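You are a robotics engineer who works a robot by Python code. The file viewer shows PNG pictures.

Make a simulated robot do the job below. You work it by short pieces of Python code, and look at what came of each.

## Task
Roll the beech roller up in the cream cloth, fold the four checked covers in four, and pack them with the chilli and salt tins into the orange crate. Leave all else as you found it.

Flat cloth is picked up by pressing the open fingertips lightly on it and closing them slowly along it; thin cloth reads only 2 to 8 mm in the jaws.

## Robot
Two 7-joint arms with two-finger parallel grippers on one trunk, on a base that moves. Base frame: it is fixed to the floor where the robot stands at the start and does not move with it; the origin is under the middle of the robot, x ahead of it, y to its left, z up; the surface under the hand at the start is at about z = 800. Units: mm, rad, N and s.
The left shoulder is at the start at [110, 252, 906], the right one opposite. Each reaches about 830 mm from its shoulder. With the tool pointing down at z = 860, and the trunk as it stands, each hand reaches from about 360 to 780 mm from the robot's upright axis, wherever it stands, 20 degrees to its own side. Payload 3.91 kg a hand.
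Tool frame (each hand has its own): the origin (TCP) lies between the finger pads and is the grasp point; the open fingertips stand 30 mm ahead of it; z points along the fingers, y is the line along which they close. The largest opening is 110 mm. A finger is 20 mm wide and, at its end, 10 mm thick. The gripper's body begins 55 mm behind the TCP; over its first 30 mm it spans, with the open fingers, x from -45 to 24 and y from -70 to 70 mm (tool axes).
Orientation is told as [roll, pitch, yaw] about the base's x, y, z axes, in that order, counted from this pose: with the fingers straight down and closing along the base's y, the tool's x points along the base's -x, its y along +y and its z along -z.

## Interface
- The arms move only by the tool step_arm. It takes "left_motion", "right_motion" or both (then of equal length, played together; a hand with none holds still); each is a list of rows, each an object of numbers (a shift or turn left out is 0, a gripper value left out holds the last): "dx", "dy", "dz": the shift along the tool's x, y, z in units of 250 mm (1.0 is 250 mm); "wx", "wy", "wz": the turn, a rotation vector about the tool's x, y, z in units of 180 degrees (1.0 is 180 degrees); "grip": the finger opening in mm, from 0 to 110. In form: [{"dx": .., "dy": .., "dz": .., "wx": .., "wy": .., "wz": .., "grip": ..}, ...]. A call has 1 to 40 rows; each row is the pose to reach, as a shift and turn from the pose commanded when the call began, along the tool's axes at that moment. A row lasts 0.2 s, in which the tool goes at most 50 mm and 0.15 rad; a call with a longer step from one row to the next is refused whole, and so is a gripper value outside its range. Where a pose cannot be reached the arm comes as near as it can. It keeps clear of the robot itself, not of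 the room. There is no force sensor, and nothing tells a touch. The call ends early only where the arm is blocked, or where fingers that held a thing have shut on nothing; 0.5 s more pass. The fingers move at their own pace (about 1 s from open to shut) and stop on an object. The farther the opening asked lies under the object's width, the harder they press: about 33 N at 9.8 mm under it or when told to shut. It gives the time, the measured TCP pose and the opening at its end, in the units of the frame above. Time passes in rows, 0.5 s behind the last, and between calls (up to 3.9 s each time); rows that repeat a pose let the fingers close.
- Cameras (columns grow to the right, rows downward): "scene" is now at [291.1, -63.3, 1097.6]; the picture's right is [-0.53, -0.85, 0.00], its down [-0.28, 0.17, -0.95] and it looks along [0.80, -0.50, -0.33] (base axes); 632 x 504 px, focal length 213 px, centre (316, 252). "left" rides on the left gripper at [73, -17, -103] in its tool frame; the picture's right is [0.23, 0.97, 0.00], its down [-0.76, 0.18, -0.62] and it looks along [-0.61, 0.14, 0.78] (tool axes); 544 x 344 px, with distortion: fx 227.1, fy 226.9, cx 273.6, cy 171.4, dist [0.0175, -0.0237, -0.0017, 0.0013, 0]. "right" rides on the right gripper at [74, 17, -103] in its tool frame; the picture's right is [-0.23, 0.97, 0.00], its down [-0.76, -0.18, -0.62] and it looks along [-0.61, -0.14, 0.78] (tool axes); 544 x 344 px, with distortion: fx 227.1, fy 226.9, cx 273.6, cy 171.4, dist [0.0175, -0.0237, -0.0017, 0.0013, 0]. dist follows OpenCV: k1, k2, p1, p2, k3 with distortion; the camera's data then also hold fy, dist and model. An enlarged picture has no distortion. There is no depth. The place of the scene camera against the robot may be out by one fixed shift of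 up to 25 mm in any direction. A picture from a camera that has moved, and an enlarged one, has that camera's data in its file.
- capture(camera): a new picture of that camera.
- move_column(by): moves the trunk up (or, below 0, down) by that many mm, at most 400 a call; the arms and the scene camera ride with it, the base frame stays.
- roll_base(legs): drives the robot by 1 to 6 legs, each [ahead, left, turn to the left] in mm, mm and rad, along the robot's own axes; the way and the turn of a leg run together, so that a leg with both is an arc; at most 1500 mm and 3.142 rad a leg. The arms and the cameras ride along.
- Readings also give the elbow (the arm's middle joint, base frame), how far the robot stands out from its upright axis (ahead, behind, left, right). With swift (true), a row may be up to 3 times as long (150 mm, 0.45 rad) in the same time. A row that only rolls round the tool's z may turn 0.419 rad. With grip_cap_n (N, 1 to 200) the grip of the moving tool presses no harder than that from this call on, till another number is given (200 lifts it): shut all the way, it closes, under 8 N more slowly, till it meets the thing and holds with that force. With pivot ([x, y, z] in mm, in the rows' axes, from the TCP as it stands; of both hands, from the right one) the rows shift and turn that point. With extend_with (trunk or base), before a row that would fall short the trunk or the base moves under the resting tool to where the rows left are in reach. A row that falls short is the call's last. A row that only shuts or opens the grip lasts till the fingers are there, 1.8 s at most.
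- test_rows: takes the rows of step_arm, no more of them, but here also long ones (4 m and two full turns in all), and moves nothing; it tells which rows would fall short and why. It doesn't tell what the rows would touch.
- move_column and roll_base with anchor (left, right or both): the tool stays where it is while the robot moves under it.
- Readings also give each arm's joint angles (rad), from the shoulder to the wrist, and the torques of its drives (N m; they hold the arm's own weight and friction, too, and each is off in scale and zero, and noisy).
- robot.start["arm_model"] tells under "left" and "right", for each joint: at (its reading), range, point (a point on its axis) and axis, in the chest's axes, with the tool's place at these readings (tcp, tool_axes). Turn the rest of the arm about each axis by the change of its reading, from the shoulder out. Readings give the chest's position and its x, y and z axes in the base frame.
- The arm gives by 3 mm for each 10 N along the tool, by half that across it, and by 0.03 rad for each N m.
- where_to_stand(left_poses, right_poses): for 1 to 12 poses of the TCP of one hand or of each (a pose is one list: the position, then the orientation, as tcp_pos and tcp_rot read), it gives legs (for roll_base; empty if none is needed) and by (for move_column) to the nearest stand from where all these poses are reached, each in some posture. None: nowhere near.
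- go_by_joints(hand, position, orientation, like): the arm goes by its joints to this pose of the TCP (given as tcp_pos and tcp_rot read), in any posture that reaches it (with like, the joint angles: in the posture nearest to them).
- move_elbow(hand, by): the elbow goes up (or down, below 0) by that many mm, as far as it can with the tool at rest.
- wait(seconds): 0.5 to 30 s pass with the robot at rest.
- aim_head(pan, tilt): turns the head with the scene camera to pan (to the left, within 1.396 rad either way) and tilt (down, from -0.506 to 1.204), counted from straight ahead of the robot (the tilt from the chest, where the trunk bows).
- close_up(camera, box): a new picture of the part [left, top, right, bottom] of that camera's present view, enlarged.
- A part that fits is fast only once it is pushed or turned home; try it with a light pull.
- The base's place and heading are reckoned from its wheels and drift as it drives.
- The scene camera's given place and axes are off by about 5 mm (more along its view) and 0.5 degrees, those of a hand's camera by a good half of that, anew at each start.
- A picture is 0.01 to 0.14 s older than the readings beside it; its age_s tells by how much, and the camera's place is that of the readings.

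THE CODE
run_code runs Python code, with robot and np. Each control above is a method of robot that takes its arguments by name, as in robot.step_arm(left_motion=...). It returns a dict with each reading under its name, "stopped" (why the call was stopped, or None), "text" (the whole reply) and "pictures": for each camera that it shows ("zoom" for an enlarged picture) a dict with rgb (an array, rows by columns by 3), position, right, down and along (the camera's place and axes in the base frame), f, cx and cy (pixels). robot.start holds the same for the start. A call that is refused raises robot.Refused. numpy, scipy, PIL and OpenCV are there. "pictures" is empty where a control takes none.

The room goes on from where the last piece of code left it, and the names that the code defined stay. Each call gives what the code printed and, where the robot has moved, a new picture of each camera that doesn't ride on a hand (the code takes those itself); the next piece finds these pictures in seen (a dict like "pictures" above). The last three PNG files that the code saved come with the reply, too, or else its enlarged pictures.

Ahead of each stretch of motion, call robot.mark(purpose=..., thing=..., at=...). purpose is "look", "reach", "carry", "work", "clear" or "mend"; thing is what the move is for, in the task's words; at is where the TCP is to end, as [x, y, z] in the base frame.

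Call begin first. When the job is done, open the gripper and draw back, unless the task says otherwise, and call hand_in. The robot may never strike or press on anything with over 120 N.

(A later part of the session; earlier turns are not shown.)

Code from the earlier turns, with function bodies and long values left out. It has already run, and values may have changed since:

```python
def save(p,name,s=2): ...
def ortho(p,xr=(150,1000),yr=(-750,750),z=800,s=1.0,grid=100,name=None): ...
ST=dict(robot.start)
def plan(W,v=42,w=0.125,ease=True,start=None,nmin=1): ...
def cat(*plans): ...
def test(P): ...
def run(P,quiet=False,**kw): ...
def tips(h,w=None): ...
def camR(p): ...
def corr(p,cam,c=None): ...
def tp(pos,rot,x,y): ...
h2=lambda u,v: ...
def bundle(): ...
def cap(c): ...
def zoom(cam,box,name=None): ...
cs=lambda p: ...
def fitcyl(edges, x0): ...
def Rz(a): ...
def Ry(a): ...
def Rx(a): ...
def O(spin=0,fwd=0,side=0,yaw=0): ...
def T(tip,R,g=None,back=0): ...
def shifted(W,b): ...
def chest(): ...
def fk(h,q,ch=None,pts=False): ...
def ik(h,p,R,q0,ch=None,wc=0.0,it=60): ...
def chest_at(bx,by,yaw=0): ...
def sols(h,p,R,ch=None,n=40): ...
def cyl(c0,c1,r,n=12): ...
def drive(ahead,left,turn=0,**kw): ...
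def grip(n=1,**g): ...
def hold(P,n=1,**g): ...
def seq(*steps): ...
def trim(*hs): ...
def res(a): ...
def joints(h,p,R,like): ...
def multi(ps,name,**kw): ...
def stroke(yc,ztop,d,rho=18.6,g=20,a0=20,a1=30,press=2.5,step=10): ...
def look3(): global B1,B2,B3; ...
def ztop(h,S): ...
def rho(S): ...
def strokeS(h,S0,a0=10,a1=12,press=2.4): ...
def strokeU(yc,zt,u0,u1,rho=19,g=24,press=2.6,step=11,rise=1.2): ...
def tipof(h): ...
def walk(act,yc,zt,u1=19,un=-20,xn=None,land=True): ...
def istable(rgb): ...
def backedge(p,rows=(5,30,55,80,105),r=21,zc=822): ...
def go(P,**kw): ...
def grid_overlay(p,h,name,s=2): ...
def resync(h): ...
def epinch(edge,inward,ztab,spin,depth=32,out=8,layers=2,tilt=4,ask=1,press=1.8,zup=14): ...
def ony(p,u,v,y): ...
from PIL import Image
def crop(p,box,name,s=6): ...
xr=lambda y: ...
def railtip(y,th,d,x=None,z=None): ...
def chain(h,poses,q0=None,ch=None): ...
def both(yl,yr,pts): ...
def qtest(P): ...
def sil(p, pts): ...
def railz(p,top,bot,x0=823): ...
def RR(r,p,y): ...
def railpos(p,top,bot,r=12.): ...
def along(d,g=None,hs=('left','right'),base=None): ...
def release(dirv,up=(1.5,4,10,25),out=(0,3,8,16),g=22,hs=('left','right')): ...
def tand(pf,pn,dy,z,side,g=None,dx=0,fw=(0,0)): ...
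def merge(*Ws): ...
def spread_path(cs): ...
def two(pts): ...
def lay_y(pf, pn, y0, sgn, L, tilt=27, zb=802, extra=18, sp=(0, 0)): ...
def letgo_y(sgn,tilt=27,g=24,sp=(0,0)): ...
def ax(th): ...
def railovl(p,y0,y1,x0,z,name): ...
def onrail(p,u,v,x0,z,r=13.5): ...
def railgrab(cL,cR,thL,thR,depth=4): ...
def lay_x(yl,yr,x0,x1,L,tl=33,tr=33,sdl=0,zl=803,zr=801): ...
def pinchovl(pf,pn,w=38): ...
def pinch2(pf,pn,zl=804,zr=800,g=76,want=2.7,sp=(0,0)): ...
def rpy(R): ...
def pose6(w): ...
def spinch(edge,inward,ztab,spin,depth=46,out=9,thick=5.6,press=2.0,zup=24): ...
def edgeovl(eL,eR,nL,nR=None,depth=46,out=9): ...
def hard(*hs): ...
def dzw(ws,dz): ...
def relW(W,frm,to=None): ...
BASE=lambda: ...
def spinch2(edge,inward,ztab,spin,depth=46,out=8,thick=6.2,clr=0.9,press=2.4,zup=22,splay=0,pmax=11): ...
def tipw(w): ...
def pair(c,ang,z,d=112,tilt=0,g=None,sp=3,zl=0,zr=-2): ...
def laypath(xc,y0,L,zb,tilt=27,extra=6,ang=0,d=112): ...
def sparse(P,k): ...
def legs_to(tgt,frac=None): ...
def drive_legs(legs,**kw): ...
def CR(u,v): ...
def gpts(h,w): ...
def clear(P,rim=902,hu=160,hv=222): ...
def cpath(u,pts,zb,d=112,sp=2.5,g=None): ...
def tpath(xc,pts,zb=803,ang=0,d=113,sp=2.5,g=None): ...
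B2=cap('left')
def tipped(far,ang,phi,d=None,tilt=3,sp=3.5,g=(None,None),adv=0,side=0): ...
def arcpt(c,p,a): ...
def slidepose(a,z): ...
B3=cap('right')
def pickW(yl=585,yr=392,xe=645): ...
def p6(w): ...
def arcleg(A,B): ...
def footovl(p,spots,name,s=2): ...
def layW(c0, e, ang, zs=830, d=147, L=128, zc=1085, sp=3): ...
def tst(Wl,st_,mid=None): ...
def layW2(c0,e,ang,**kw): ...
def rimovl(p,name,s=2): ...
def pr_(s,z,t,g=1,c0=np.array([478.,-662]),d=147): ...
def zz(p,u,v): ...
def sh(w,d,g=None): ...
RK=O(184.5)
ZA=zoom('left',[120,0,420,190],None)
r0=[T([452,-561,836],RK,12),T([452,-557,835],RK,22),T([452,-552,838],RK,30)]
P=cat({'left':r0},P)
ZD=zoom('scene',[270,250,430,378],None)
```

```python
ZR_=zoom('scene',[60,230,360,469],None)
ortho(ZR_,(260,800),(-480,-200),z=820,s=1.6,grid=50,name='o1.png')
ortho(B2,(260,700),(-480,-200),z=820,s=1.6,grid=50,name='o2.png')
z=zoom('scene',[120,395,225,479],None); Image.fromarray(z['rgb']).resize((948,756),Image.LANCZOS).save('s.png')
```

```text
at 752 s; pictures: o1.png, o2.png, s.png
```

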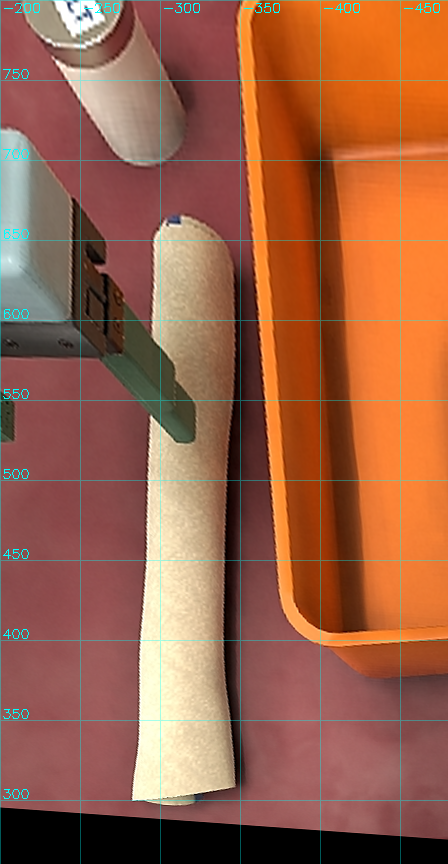

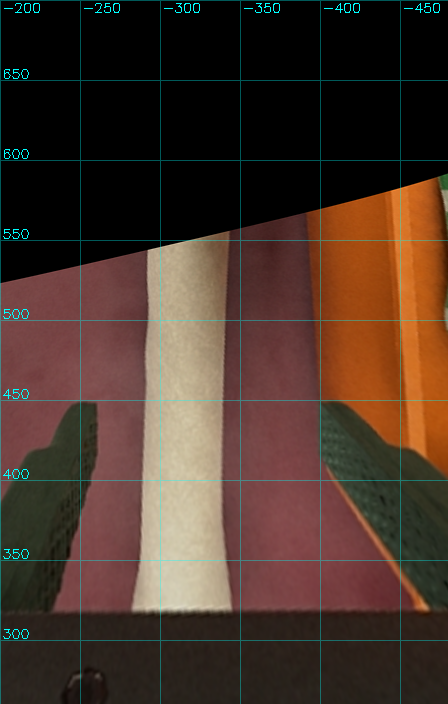

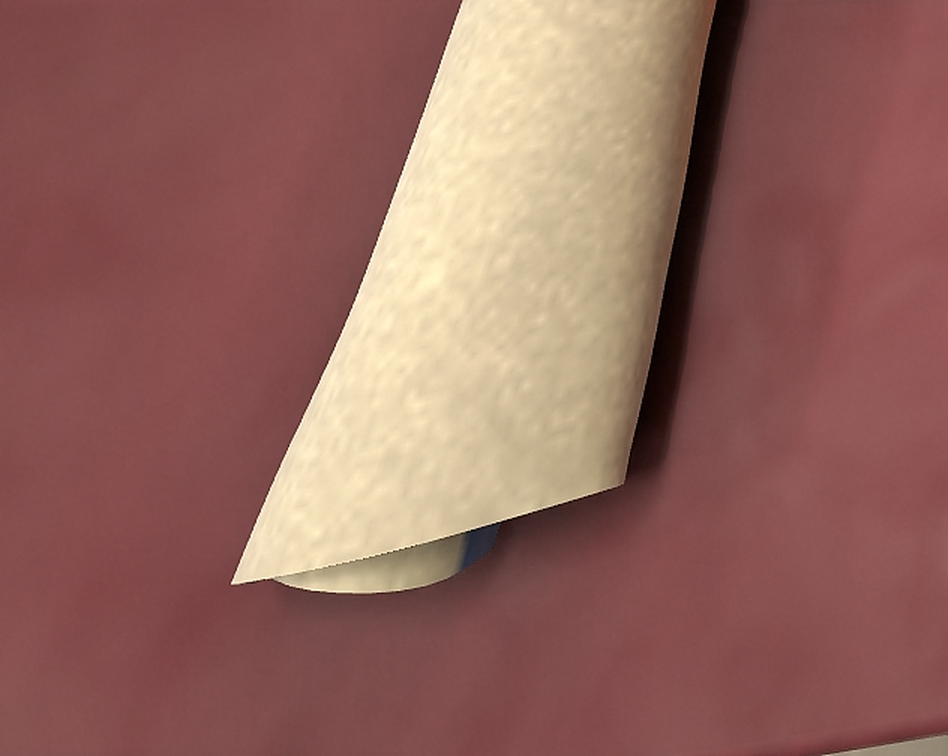

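```python
ZC=zoom('scene',[200,200,500,439],None)
ortho(ZC,(360,800),(-900,-360),z=806,s=1.8,grid=50,name='o1.png')
ortho(B3,(360,800),(-900,-360),z=806,s=1.8,grid=50,name='o2.png')
ortho(ZC,(360,800),(-900,-360),z=902,s=1.8,grid=50,name='o3.png')
```

```text
at 752 s; pictures: o1.png, o2.png, o3.png
```

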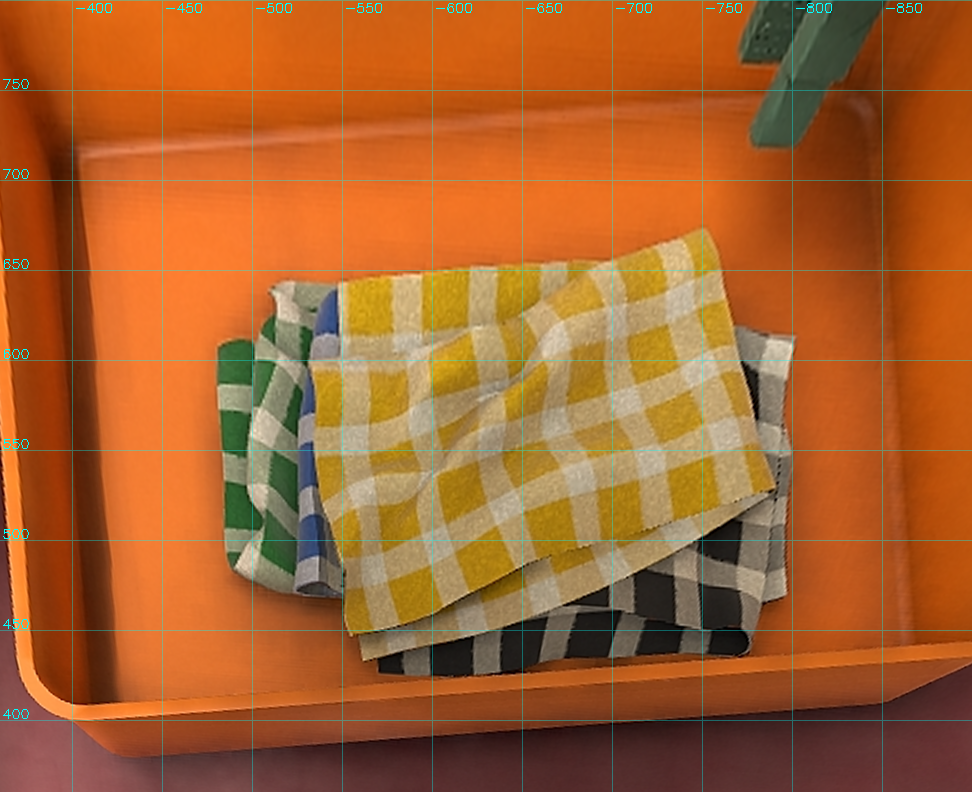

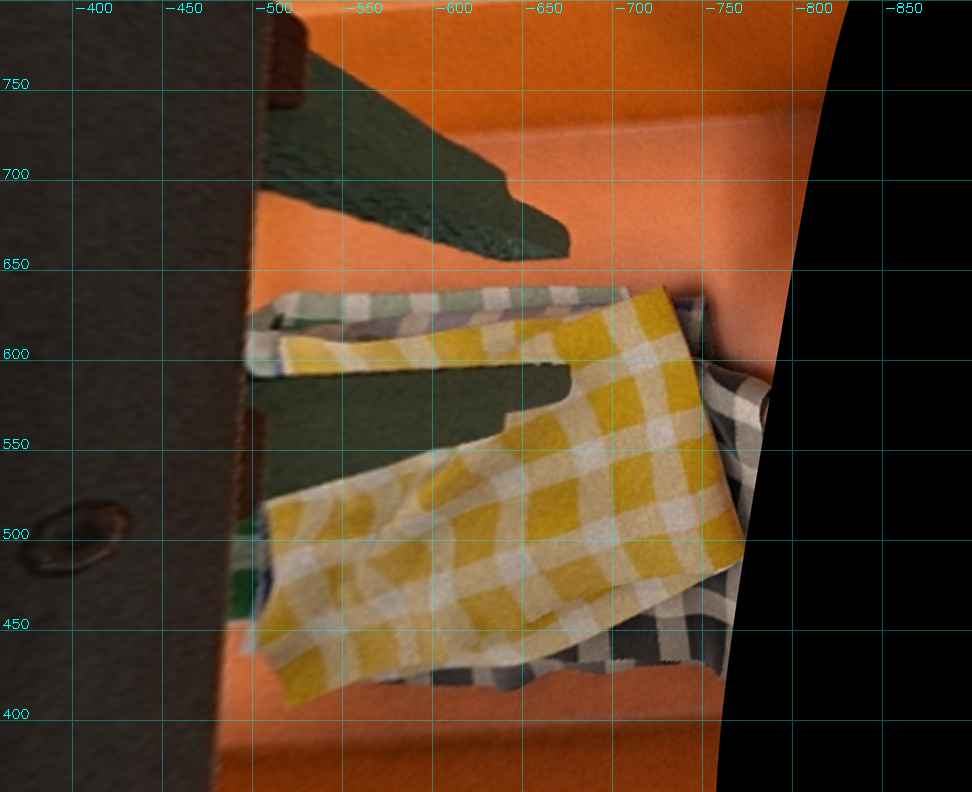

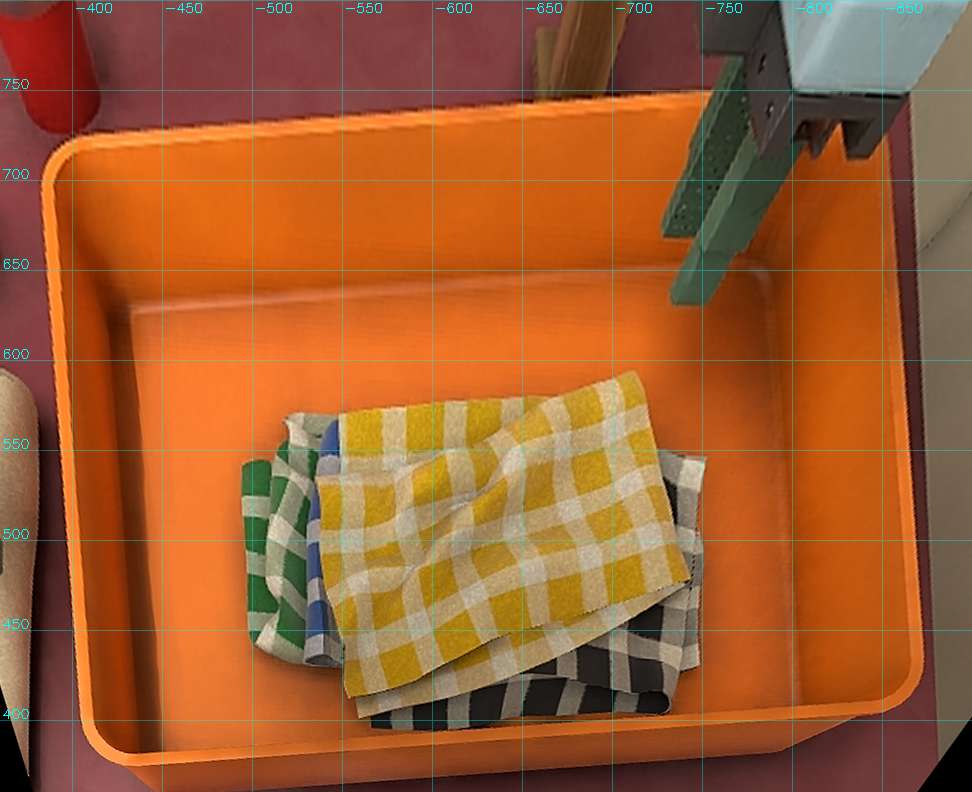

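```python
Rpick=O(179,0,-6); Rplace=O(270,11,0,3.6)
print(Rpick[:,2],Rplace[:,2],Rplace[:,0])
cpick=np.array([485,-315,821.]); cplace=np.array([688,-630,825.5])
def atc(c,R,g): return T(np.array(c,float)+R[:,2]*10,R,g)
Wd={'left':[atc(cpick+[0,3,45],Rpick,72),atc(cpick,Rpick,72)],
    'right':[T([540,-770,985],O(80),40),T([420,-840,1000],O(55),50)]}
Pd=plan(Wd,v=[45,36],w=0.13)
Wc_=[atc(cpick+[0,2,40],Rpick,1),atc([495,-325,955],O(186,0,-5),1),atc([590,-480,965],O(232,5,-3),1),atc([672,-622,950],O(270,9,0,3),1),atc(cplace+[-3,0,40],Rplace,1),atc(cplace,Rplace,1)]
Pc=plan({'left':Wc_},start={'left':Pd['left'][-1]},v=[16,36,40,36,26,12],w=0.12)
print(len(Pd['left']),len(Pc['left']),clear(Pd),clear({'left':[(a,b,44) for a,b,c in Pc['left']]}))
Pall={'left':Pd['left']+Pc['left'],'right':Pd['right']+[Pd['right'][-1]]*len(Pc['left'])}
test(Pall)
```

```text
[ 0.   -0.1  -0.99] [ 0.19  0.01 -0.98] [-0.06  1.    0.  ]
8 26 {'left': 19.2, 'right': 96.1} {'left': 8.1}
34 rows: every row is in reach
at 752 s; pictures: scene
```

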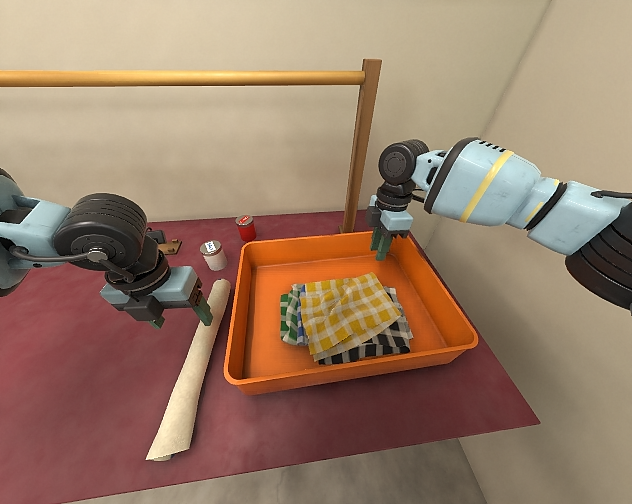

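```python
robot.mark(purpose='reach',thing='beech roller in the cream cloth',at=[485,-314,841])
run(Pd)
look3()
z=zoom('scene',[110,270,270,398],None); Image.fromarray(z['rgb']).resize((948,756),Image.LANCZOS).save('s.png')
```

```text
TEXT ["left joints allow a turn about the tool's z of: [4.189, -1.745]", "right joints allow a turn about the tool's z of: [2.967, -2.967]"]
left [ 484.6 -312.5  841. ] [  6.02  -0.11 179.39] w 72.2 err [-0.4   0.41  0.11] 0.008 q [2.218, 0.988, -2.162, 2.101, -1.662, 1.049, 1.161] el [355.2, -44.8, 1161.1]
right [ 420.  -839.8 1029.8] [ 0.29 -0.52 55.29] w 49.6 err [ 0.   0.2 -0.2] 0.011 q [2.206, 1.096, -1.497, 2.21, 1.775, -1.696, 0.086] el [243.1, -1090.1, 1172.9]
t 753.7 base [47.7, -540.9, -0.085] chest [92.9, -542.0, 1149.0] [0.8921, -0.0716, -0.4461] trunk [-403.0, 111.0] head [0.002, 0.782]
at 754 s; pictures: scene, l.png, r.png, s.png
```

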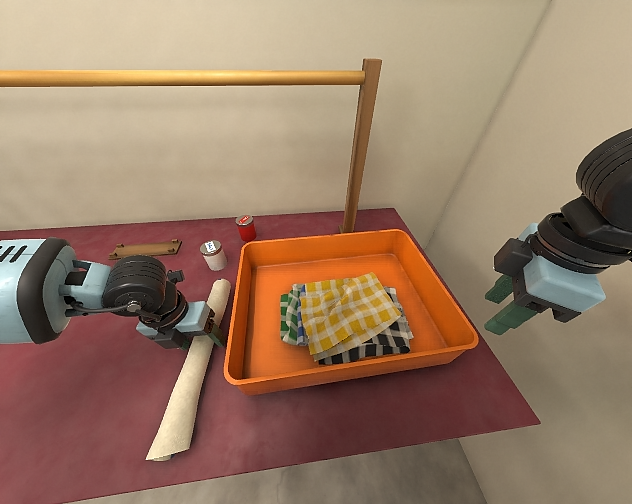

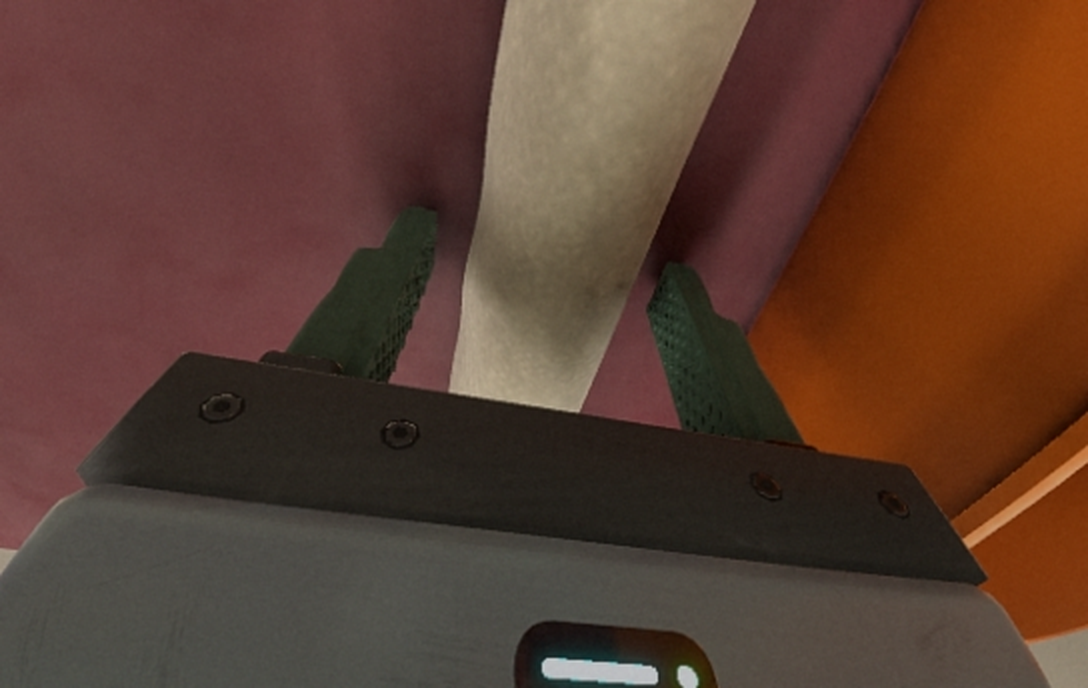

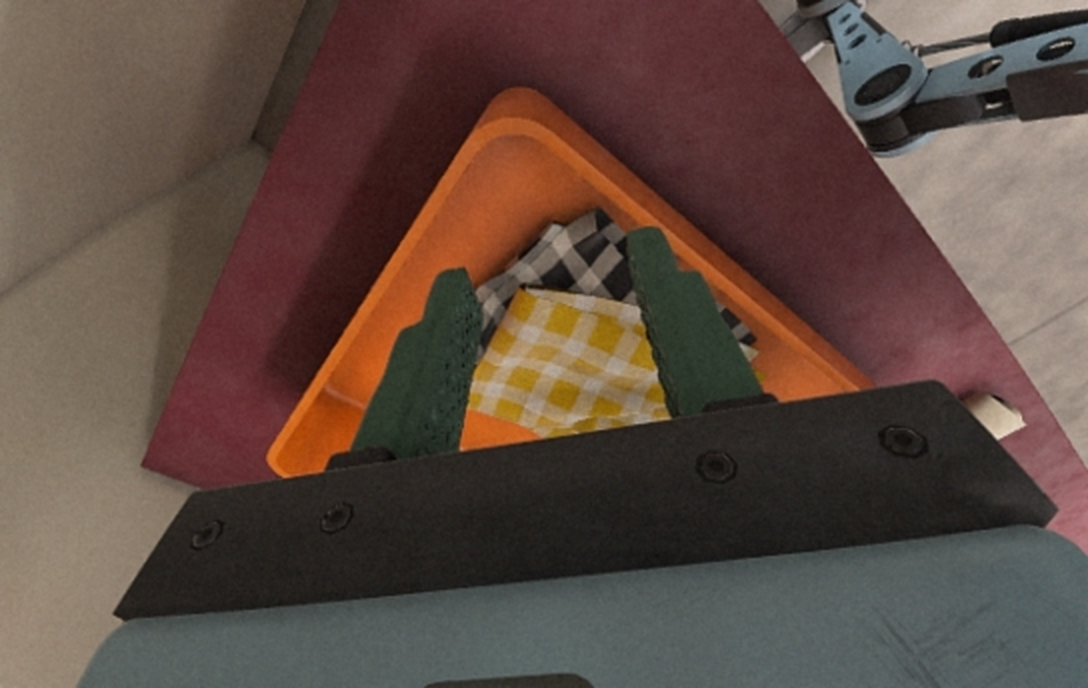

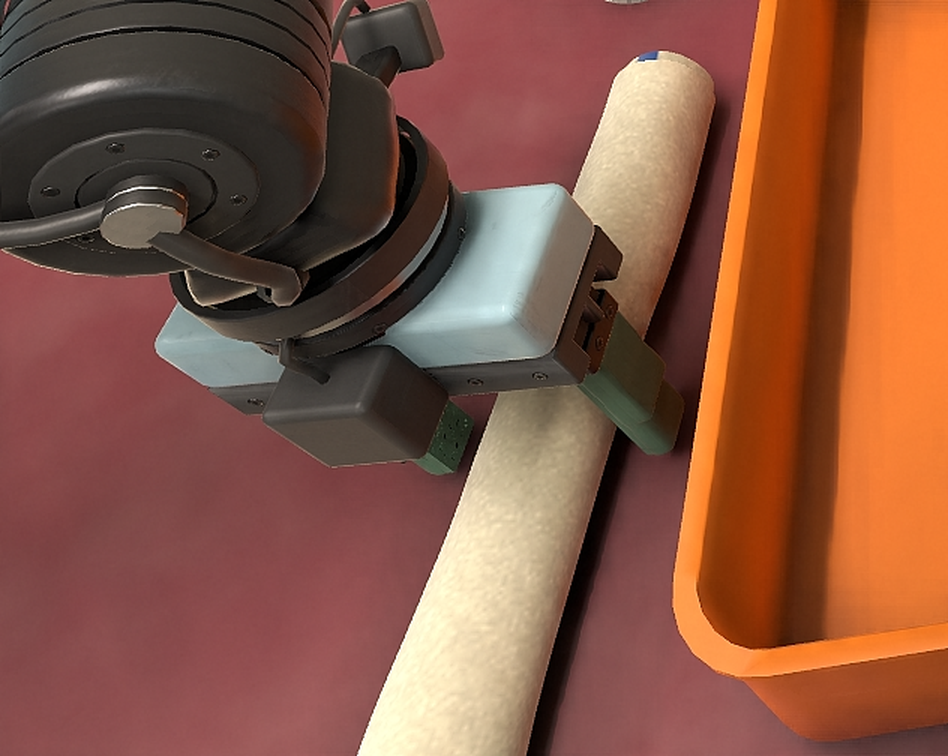

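```python
robot.mark(purpose='carry',thing='beech roller in the cream cloth',at=[684,-630,845])
run({'left':[atc(cpick,Rpick,1)]},grip_cap_n=22)
print(ST['left_gripper_width'])
P=plan({'left':[atc(cpick+[0,2,40],Rpick,1)]},v=14); run(P)
look3()
z=zoom('scene',[90,260,350,467],None); Image.fromarray(z['rgb']).resize((948,756),Image.LANCZOS).save('s.png')
```

```text
TEXT ["left joints allow a turn about the tool's z of: [4.189, -1.745]"]
left [ 484.6 -312.8  841.4] [  6.02  -0.11 179.28] w 36.8 err [-0.4   0.11  0.51] 0.006 q [2.22, 0.988, -2.162, 2.101, -1.662, 1.049, 1.161] el [355.2, -44.8, 1161.1]
right [ 420.3 -839.9 1029.6] [ 0.29 -0.4  55.41] w 49.6 err [ 0.3  0.1 -0.4] 0.011 q [2.206, 1.094, -1.497, 2.208, 1.775, -1.698, 0.084] el [243.9, -1090.0, 1172.9]
t 755.2 base [47.7, -540.9, -0.085] chest [92.7, -542.2, 1149.0] [0.8922, -0.0716, -0.446] trunk [-403.0, 111.0] head [0.002, 0.782]
36.8
TEXT ["left joints allow a turn about the tool's z of: [4.014, -1.745]"]
left [ 484.8 -311.1  881.6] [  6.13  -0.11 179.28] w 36.8 err [-0.2  -0.19  0.71] 0.007 q [2.292, 1.026, -2.112, 2.138, -1.58, 1.134, 1.134] el [343.8, -36.9, 1174.9]
right [ 420.3 -839.9 1029.6] [ 0.29 -0.4  55.41] w 49.6 err [ 0.3  0.1 -0.4] 0.011 q [2.206, 1.094, -1.497, 2.208, 1.775, -1.698, 0.084] el [242.9, -1089.9, 1173.0]
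t 756.3 base [47.7, -540.9, -0.085] chest [92.8, -542.1, 1149.0] [0.8921, -0.0716, -0.446] trunk [-403.0, 111.0] head [0.002, 0.782]
at 756 s; pictures: scene, l.png, r.png, s.png
```

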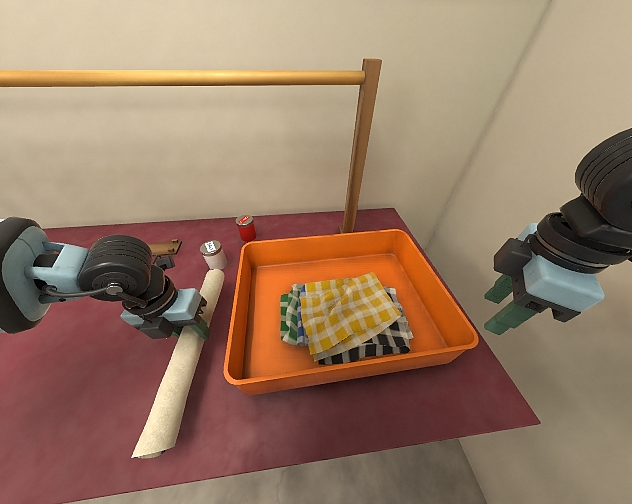

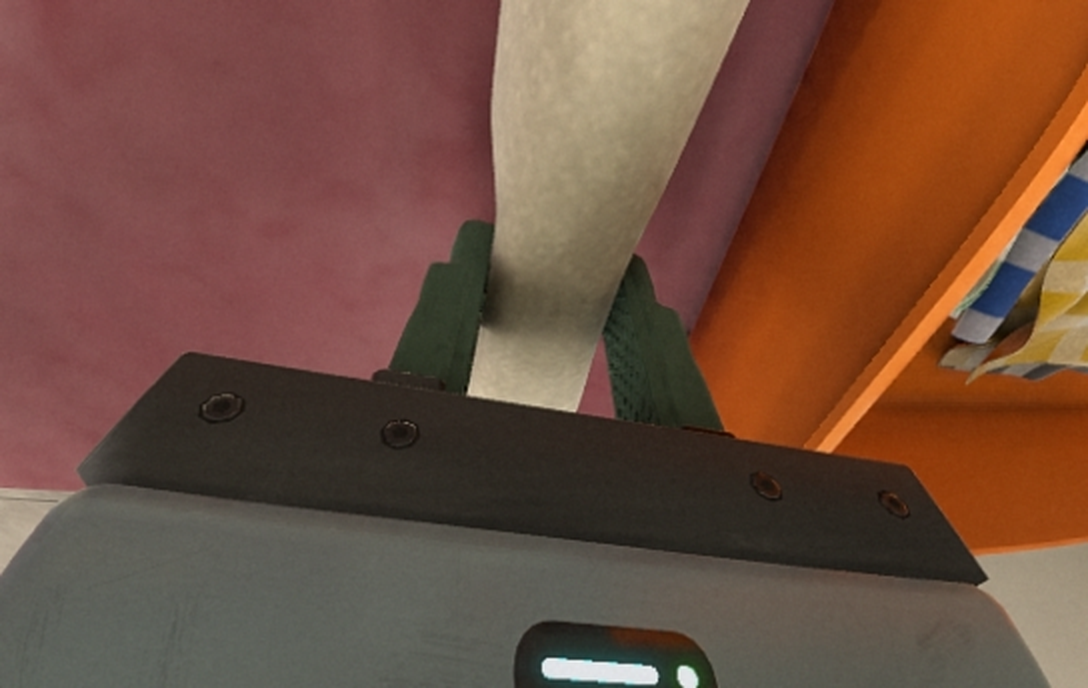

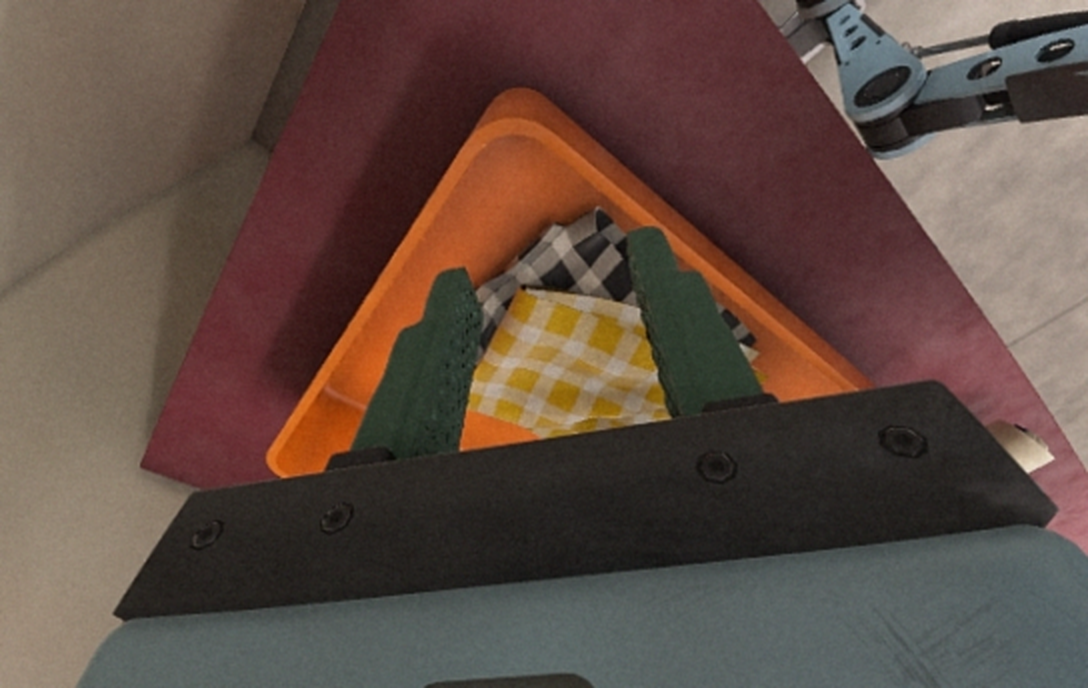

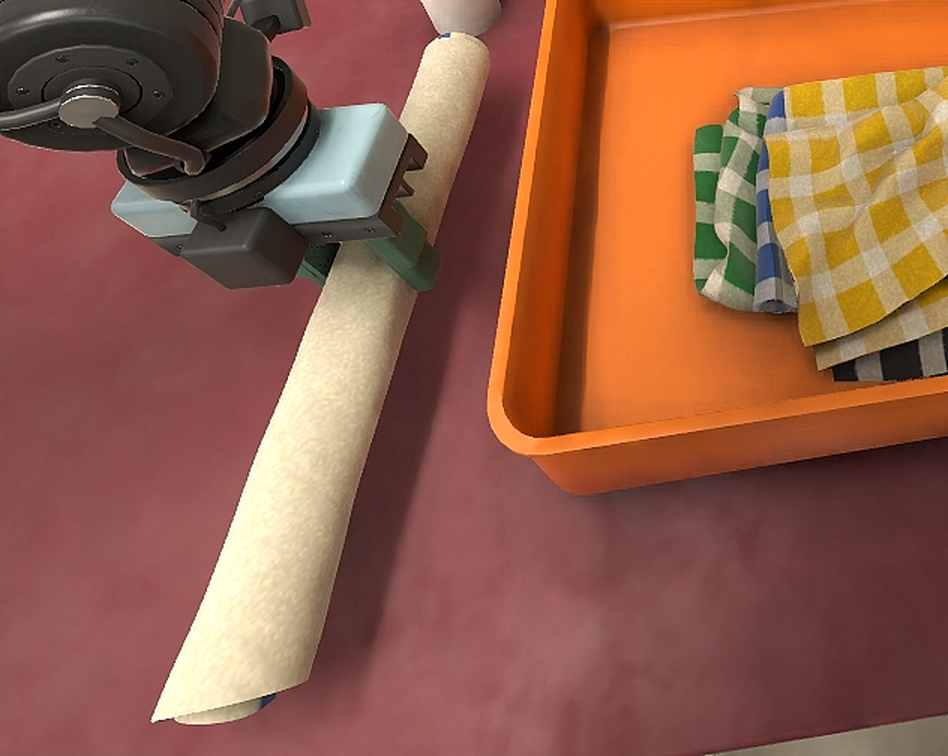

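```python
P=plan({'left':Wc_[1:5]},v=[34,40,36,26],w=0.12); test(P); run(P)
look3()
z=zoom('scene',[210,190,470,397],None); Image.fromarray(z['rgb']).resize((948,756),Image.LANCZOS).save('s.png')
```

```text
20 rows: every row is in reach
TEXT ["left joints allow a turn about the tool's z of: [5.585, -0.349]"]
left [ 682.3 -629.8  885. ] [ 10.71  -0.11 -86.29] w 36.4 err [ 1.11  0.44 -0.13] 0.006 q [2.084, -0.199, -2.047, 0.71, -1.325, 1.201, 2.609] el [443.9, -409.9, 1141.8]
right [ 420.4 -840.  1029.6] [ 0.29 -0.4  55.41] w 49.6 err [ 0.4  0.  -0.4] 0.011 q [2.206, 1.094, -1.496, 2.208, 1.777, -1.698, 0.084] el [243.9, -1090.2, 1172.1]
t 760.8 base [47.7, -541.0, -0.085] chest [93.3, -542.2, 1148.5] [0.8918, -0.0716, -0.4468] trunk [-403.0, 111.0] head [0.002, 0.782]
at 761 s; pictures: scene, l.png, r.png, s.png
```

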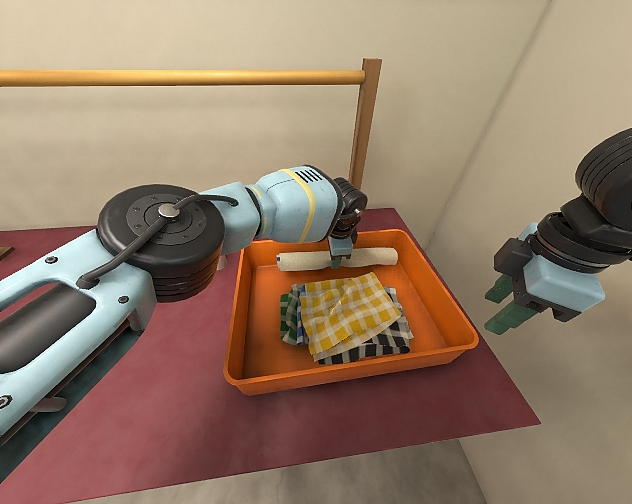

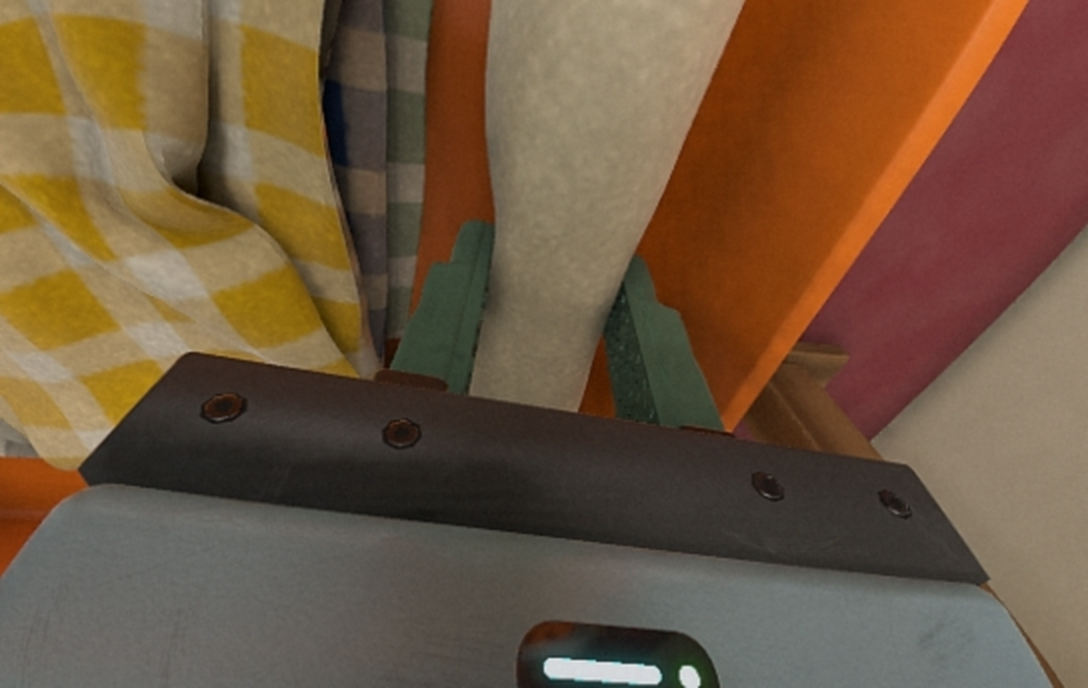

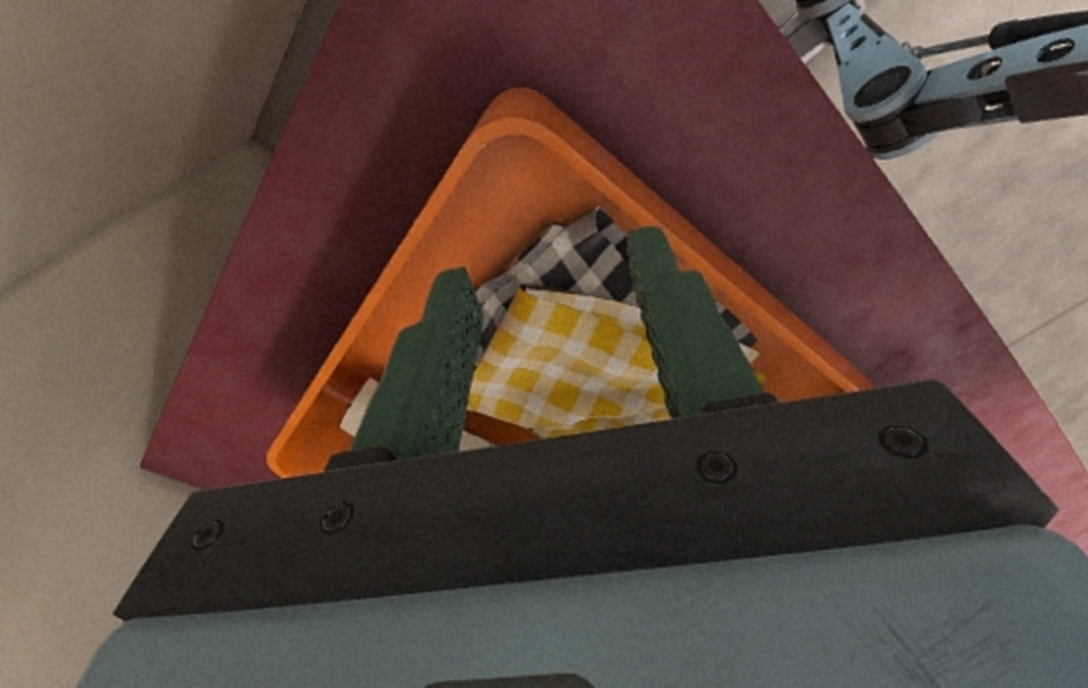

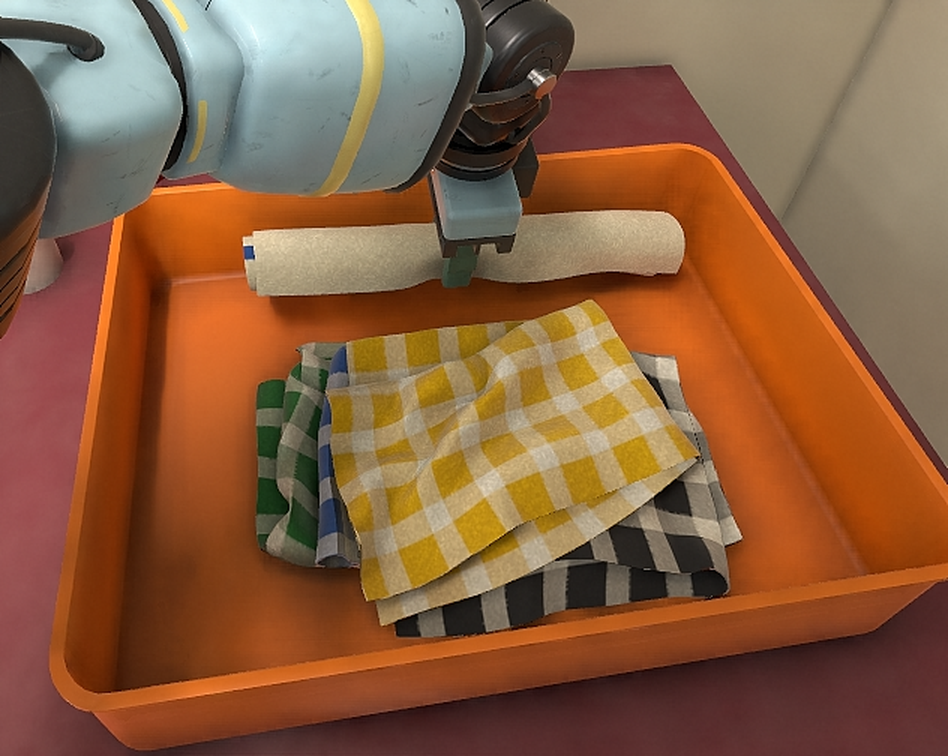

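```python
P=plan({'left':[atc(cplace+[-1,0,12],Rplace,1),atc(cplace+[-1,0,0],Rplace,1)]},v=[18,7]); run(P)
look3()
z=zoom('scene',[250,220,430,364],None); Image.fromarray(z['rgb']).resize((948,756),Image.LANCZOS).save('s.png')
```

```text
TEXT ["left joints allow a turn about the tool's z of: [5.585, -0.349]"]
left [ 685.1 -629.3  849.4] [ 11.06  -0.17 -86.23] w 36.4 err [1.91 0.94 4.27] 0.004 q [2.004, -0.232, -2.066, 0.623, -1.347, 1.159, 2.578] el [439.0, -419.9, 1116.0]
right [ 419.9 -839.8 1029.7] [ 0.29 -0.4  55.41] w 49.6 err [-0.1  0.2 -0.3] 0.011 q [2.206, 1.094, -1.497, 2.208, 1.777, -1.698, 0.084] el [243.9, -1090.2, 1172.1]
t 762.4 base [47.7, -540.9, -0.085] chest [92.4, -542.1, 1148.7] [0.8921, -0.0716, -0.446] trunk [-403.0, 111.0] head [0.002, 0.782]
at 762 s; pictures: scene, l.png, r.png, s.png
```

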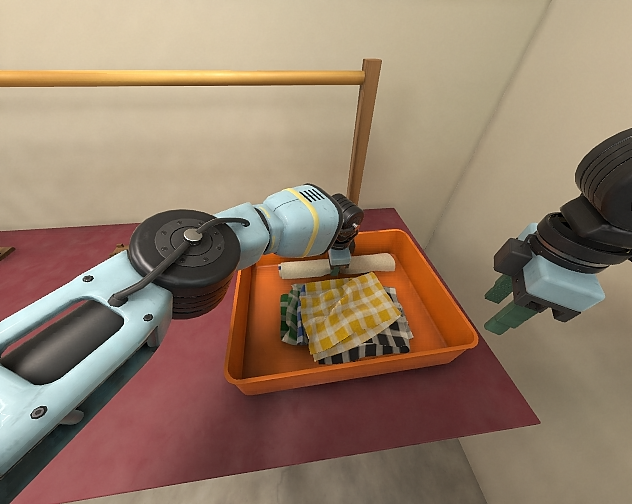

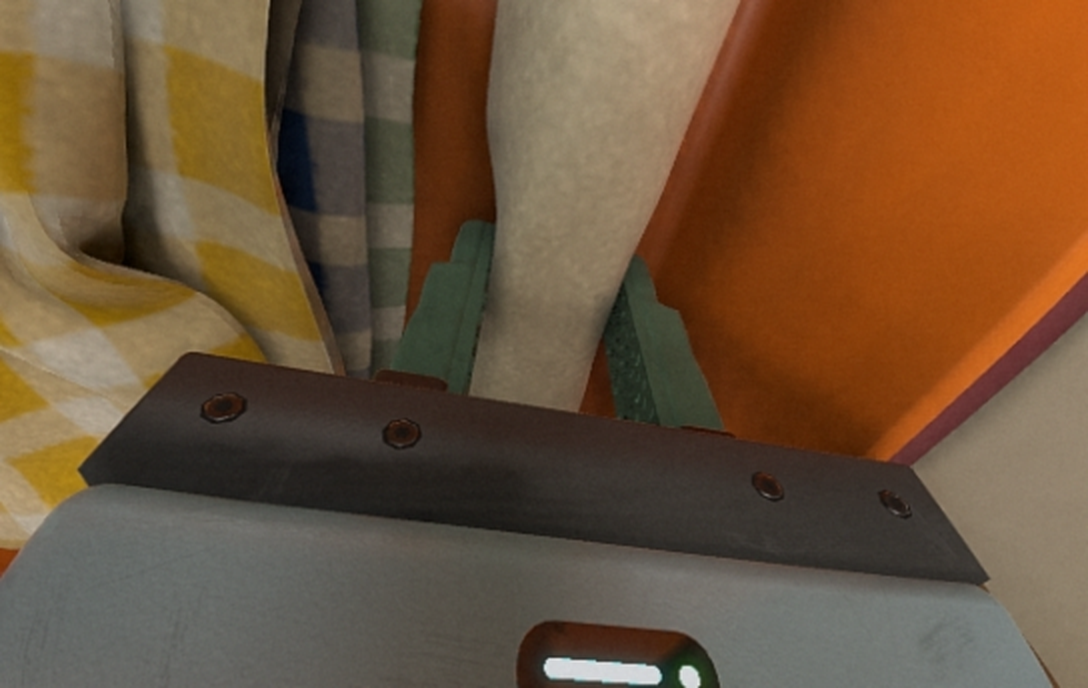

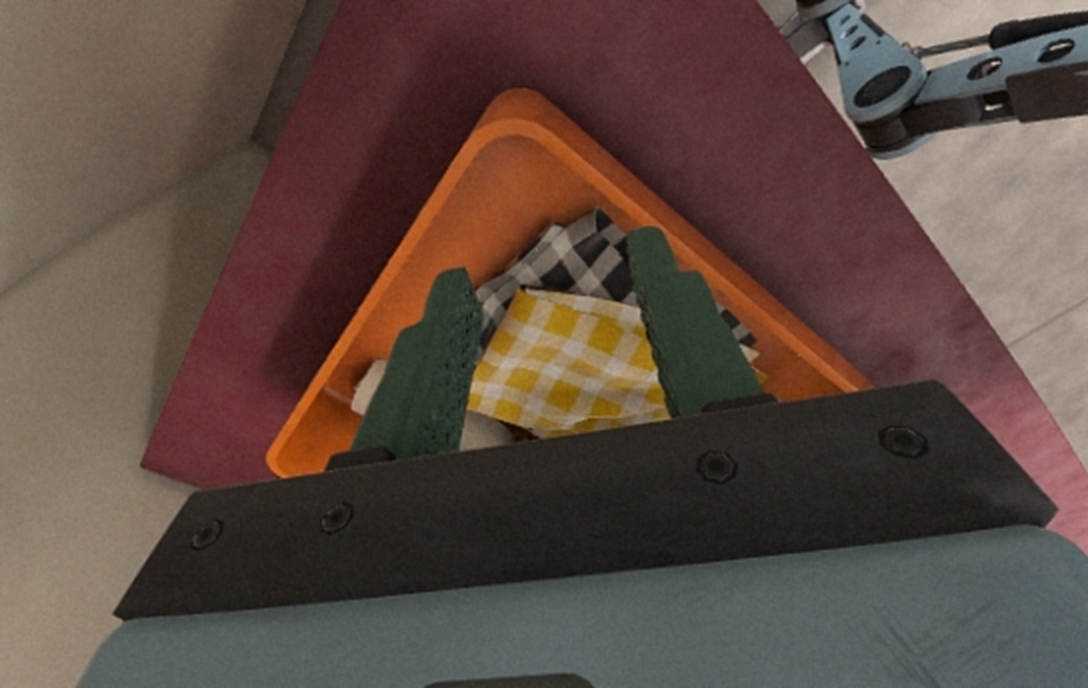

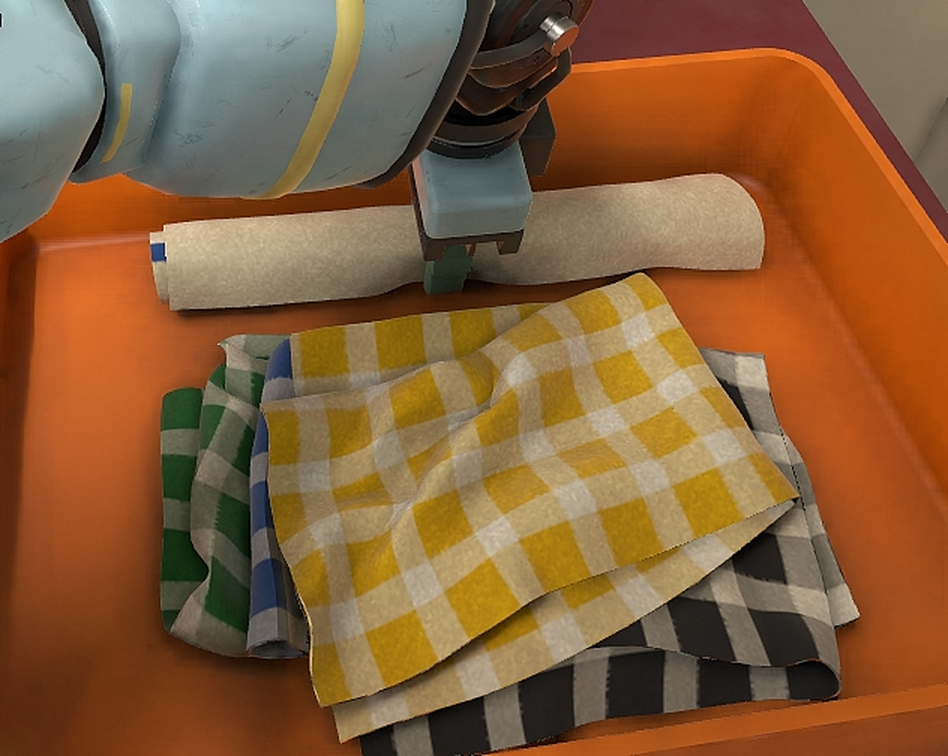

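```python
robot.mark(purpose='clear',thing='beech roller in the cream cloth',at=[675,-600,975])
c0=cplace+[0,0,4]
r0=[atc(c0+[0,0,-1],Rplace,44),atc(c0+[0,0,1],Rplace,52),atc(c0+[0,0,3],Rplace,60)]
P=plan({'left':[atc(c0+[-6,0,45],Rplace,60),T([672,-600,945],O(268,8,0,3),62)]},start={'left':r0[-1]},v=[16,32])
P=cat({'left':r0},P); print(clear(P)); test(P); run(P)
robot.mark(purpose='reach',thing='salt tin',at=[738,-290,868])
# salt and chilli tops from the earlier free view
Image.fromarray(ZR_['rgb']).resize((1264,1008),Image.LANCZOS).crop((500,0,900,250)).resize((1200,750),Image.LANCZOS).save('t.png')
z=zoom('scene',[250,220,430,364],None); Image.fromarray(z['rgb']).resize((948,756),Image.LANCZOS).save('s.png')
save(cap('left'),'l.png')
```

```text
{'left': 0.3}
10 rows: every row is in reach
TEXT ["left joints allow a turn about the tool's z of: [5.585, -0.349]"]
left [ 668.6 -599.4  975.2] [  8.02   0.52 -88.81] w 62.4 err [0.77 0.82 0.49] 0.005 q [2.279, -0.058, -1.997, 0.941, -1.23, 1.312, 2.597] el [450.1, -364.0, 1208.9]
right [ 420.3 -840.1 1029.4] [ 0.4  -0.4  55.29] w 49.6 err [ 0.3 -0.1 -0.6] 0.011 q [2.204, 1.096, -1.497, 2.208, 1.775, -1.696, 0.084] el [242.8, -1090.0, 1172.9]
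t 764.9 base [47.6, -541.0, -0.085] chest [92.8, -542.4, 1149.0] [0.8922, -0.0716, -0.4459] trunk [-403.0, 111.0] head [0.002, 0.782]
at 765 s; pictures: scene, t.png, s.png, l.png
```

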